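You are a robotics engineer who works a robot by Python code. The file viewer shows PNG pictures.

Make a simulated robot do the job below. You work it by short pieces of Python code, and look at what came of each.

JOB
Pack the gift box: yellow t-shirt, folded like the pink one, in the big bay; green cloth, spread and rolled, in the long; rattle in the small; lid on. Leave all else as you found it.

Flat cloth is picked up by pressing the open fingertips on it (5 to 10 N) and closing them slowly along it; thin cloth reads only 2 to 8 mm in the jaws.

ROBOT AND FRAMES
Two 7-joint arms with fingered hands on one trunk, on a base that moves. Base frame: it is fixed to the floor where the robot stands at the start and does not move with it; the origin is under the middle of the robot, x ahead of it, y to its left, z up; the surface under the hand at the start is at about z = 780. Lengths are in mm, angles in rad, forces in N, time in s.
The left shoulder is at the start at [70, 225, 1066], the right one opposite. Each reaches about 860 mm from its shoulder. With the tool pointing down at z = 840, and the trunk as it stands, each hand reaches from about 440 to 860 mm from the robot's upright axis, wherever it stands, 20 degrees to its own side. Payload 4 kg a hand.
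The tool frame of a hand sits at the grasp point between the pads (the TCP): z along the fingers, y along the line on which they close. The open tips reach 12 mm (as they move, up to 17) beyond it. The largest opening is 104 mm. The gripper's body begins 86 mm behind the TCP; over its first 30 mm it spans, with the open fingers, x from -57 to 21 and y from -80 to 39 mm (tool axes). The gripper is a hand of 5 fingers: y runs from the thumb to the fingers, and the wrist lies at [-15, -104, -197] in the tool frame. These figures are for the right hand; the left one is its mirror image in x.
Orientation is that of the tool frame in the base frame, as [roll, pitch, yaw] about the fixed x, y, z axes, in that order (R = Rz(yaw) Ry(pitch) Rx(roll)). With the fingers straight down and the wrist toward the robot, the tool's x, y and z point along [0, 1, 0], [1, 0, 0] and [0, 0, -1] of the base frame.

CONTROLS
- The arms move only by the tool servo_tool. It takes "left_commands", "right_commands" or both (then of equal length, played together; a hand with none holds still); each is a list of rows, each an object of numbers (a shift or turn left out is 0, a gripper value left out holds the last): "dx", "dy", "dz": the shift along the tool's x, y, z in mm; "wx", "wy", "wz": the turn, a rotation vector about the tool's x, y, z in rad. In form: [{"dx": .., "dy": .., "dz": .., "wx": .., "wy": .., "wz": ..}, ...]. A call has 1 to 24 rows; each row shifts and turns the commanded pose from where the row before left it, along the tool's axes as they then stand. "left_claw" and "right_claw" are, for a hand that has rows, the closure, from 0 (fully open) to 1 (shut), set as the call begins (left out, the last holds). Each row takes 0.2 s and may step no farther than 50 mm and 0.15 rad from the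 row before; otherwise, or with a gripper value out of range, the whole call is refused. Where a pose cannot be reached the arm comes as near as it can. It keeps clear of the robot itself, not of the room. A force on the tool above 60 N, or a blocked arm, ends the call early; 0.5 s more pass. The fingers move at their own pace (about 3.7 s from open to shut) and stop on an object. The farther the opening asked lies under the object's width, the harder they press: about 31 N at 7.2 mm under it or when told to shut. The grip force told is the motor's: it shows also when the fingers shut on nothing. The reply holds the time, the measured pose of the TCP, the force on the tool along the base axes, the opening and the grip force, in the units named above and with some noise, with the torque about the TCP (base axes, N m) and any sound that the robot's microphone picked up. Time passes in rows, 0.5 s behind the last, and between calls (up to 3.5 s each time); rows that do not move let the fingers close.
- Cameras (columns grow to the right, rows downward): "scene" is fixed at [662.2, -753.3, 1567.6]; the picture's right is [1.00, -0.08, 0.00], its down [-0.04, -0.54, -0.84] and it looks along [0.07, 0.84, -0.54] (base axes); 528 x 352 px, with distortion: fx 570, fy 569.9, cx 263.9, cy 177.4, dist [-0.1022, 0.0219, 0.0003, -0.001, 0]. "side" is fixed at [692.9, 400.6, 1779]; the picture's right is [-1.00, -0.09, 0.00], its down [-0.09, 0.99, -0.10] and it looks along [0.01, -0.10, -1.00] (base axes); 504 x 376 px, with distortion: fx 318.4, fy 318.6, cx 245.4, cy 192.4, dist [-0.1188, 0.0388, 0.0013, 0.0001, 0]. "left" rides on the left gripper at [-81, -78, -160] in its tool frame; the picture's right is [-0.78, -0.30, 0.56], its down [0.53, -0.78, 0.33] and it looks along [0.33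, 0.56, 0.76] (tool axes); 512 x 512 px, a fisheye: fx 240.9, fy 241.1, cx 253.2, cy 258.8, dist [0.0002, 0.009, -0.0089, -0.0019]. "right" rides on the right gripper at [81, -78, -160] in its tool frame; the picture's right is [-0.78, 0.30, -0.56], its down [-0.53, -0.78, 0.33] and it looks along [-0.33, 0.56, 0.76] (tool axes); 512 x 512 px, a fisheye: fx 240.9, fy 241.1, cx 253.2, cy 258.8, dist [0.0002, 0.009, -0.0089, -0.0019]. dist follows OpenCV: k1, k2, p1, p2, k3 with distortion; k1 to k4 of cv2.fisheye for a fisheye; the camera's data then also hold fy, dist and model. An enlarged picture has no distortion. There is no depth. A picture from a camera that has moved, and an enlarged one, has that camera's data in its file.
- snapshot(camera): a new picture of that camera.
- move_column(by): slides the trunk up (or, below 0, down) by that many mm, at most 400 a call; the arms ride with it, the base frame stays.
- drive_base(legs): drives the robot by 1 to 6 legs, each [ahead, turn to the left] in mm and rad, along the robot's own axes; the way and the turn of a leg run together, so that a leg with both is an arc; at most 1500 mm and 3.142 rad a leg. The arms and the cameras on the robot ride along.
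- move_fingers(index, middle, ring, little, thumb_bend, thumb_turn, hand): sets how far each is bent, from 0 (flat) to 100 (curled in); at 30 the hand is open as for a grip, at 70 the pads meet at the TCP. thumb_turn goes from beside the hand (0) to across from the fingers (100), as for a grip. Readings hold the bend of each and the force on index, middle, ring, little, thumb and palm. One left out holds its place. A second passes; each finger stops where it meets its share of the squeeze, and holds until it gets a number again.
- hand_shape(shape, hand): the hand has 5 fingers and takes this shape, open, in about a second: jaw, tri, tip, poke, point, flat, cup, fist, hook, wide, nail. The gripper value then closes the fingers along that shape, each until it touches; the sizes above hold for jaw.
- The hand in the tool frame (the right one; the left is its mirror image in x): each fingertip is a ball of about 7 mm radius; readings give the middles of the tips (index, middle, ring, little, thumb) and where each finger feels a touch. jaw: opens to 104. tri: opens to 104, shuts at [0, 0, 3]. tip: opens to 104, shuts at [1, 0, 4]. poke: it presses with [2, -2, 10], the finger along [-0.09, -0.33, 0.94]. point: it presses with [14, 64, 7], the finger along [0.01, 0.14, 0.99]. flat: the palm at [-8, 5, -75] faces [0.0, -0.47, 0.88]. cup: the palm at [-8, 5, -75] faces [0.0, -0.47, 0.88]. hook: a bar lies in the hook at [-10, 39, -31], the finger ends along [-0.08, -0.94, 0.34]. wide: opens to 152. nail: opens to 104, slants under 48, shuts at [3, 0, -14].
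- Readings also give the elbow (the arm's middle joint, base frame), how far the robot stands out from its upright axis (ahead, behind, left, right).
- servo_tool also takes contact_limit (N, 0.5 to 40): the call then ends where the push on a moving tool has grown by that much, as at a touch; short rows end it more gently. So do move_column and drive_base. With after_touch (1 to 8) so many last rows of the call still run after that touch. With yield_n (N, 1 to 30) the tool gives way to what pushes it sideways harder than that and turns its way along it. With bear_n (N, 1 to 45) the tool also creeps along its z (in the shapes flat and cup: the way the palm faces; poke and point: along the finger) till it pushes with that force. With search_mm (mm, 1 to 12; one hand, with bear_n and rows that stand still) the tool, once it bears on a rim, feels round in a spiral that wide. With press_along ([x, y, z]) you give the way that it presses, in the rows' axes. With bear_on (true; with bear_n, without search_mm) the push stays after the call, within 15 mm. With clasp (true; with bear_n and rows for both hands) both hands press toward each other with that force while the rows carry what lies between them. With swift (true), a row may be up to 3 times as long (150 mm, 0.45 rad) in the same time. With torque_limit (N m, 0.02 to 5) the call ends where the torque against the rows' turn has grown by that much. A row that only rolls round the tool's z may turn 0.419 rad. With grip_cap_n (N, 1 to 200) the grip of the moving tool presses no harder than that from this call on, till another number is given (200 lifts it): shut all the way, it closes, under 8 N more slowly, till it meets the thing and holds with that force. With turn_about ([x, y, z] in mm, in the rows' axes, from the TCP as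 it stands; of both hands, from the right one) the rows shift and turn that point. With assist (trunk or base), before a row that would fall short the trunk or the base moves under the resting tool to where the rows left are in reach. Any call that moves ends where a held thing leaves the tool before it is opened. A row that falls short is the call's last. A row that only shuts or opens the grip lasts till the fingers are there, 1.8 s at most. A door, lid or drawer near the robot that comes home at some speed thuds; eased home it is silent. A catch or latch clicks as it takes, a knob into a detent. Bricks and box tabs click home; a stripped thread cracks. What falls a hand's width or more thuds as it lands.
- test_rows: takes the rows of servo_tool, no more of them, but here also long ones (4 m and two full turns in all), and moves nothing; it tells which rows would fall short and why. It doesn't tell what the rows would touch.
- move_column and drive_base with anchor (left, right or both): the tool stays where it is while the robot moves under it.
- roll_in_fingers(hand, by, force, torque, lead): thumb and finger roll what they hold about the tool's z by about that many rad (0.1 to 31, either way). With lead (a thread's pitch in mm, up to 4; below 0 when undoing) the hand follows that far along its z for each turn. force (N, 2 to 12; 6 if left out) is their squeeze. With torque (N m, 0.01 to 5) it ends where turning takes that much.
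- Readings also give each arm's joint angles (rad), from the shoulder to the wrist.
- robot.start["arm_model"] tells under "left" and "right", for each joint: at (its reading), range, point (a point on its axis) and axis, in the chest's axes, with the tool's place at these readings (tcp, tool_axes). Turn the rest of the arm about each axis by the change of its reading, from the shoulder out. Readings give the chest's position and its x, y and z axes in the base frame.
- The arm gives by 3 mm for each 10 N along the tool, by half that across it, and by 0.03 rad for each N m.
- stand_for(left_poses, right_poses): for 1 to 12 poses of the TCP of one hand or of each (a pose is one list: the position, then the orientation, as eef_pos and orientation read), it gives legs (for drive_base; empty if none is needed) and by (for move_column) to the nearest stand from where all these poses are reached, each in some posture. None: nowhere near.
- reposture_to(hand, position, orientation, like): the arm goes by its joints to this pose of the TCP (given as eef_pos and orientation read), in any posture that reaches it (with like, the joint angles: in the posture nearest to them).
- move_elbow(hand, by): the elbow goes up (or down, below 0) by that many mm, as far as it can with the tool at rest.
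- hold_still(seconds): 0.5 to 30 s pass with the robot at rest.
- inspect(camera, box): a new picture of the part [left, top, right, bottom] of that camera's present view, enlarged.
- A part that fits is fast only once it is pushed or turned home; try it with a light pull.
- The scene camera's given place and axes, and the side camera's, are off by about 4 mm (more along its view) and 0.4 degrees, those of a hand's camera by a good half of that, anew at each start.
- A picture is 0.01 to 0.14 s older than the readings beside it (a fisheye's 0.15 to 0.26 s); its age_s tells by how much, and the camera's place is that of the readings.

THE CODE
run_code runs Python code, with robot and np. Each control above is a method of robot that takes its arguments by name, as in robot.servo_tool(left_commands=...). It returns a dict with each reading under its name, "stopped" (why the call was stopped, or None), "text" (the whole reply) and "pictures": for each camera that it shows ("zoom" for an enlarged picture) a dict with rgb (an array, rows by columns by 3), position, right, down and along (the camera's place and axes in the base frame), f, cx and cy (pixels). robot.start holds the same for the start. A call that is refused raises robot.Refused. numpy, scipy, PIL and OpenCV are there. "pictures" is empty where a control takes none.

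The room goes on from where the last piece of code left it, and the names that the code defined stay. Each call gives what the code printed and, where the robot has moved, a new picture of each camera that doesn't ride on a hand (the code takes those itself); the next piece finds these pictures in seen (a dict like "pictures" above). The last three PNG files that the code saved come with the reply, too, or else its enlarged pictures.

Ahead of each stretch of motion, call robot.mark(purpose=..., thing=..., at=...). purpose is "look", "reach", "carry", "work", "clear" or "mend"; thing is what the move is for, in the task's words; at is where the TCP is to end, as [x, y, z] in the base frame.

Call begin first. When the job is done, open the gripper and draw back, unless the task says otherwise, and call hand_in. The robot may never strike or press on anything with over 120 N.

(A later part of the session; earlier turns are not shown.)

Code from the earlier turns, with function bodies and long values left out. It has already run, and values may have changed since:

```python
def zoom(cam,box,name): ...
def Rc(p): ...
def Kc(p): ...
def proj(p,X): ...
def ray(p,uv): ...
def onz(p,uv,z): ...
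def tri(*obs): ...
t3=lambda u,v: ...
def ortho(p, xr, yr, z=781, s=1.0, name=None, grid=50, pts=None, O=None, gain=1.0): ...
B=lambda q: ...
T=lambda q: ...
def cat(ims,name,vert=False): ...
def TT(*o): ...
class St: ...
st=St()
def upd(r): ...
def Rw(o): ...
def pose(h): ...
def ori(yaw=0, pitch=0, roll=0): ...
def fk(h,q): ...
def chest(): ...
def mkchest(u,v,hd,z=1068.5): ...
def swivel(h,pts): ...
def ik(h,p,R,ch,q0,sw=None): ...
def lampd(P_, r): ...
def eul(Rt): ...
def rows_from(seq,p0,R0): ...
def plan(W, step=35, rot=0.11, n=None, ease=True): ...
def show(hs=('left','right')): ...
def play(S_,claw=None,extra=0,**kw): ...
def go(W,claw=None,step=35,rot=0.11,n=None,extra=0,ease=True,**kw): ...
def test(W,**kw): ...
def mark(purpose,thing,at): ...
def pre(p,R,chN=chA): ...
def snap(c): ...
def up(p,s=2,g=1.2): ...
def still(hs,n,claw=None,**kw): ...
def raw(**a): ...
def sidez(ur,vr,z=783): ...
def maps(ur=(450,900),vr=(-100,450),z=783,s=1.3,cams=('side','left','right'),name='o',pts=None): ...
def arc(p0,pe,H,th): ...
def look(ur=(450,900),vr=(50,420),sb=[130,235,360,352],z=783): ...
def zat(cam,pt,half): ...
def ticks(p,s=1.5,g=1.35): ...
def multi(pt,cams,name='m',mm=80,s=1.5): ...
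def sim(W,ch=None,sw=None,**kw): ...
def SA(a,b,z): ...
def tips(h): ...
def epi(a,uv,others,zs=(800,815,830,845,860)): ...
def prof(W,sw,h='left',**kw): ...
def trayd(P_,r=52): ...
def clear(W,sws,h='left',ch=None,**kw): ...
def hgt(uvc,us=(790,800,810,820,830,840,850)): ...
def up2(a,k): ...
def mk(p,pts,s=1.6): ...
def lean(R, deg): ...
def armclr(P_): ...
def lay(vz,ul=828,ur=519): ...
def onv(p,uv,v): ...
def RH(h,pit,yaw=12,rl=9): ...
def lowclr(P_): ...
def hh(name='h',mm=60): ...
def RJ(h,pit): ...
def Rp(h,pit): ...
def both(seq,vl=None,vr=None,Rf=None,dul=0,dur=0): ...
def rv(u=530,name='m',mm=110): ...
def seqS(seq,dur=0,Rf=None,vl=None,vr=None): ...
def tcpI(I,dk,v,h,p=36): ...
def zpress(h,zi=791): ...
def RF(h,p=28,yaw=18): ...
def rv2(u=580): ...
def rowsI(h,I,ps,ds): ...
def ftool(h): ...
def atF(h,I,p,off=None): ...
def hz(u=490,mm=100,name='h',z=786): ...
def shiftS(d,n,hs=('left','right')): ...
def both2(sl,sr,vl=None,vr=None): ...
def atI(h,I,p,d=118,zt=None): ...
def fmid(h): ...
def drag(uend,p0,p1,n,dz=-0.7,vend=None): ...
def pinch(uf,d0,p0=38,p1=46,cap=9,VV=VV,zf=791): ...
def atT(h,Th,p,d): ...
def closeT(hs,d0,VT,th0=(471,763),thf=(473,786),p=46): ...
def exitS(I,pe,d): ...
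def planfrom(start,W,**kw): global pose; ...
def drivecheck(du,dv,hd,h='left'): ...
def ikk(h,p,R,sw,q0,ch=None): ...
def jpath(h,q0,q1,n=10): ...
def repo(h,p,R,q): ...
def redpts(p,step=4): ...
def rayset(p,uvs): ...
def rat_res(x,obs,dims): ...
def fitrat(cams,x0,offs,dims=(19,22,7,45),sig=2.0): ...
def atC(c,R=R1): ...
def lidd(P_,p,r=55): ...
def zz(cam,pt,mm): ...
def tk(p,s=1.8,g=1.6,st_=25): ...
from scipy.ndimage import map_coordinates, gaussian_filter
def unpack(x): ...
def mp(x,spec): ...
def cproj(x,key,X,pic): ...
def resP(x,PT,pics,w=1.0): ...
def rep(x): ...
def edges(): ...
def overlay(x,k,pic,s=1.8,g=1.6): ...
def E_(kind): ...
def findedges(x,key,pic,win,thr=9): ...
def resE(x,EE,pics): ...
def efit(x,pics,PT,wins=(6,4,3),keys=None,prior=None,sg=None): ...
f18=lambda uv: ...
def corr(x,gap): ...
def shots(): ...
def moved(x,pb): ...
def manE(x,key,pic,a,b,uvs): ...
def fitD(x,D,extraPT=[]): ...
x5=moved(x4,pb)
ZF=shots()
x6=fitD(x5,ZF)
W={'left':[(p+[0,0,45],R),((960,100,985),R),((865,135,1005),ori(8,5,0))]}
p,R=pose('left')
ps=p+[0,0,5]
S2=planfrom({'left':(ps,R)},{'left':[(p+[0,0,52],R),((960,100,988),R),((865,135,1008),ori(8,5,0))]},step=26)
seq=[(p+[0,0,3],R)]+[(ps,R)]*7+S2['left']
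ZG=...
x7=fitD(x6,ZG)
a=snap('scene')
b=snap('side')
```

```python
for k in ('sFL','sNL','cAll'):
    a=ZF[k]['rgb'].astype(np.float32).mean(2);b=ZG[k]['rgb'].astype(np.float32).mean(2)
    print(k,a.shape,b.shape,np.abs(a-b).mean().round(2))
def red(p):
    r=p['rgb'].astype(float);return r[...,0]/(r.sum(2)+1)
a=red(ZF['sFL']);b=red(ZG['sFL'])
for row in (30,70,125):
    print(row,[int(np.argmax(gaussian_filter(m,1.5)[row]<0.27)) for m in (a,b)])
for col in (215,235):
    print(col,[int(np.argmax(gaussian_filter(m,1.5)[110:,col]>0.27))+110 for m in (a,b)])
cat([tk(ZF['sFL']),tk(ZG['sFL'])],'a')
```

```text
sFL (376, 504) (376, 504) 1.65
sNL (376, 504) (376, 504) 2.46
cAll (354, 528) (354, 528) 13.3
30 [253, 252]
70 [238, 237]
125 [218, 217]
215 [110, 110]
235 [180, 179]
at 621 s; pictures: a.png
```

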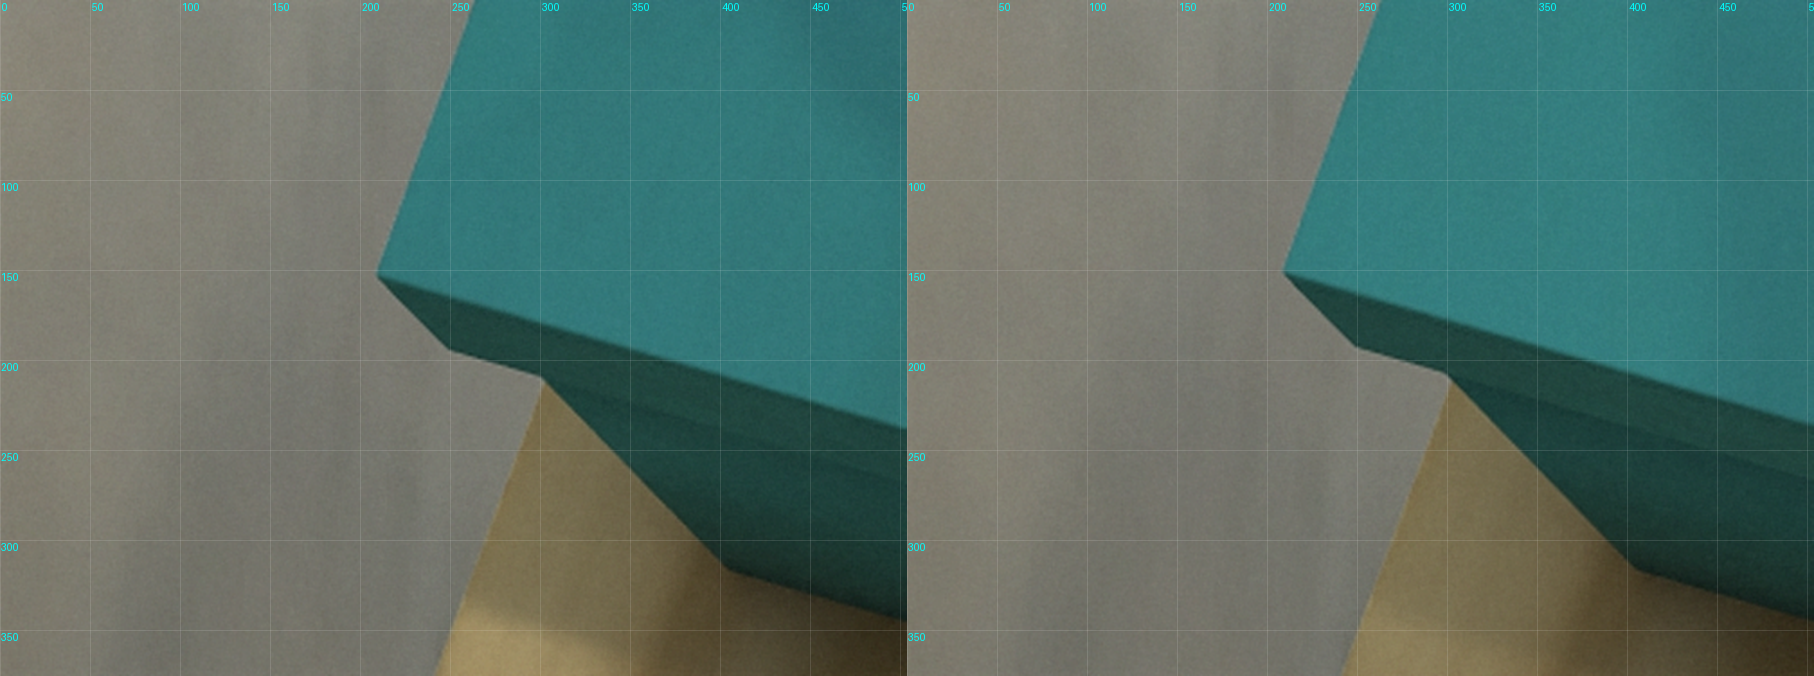

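Request:
hand_in()

```text
Handed in.
```

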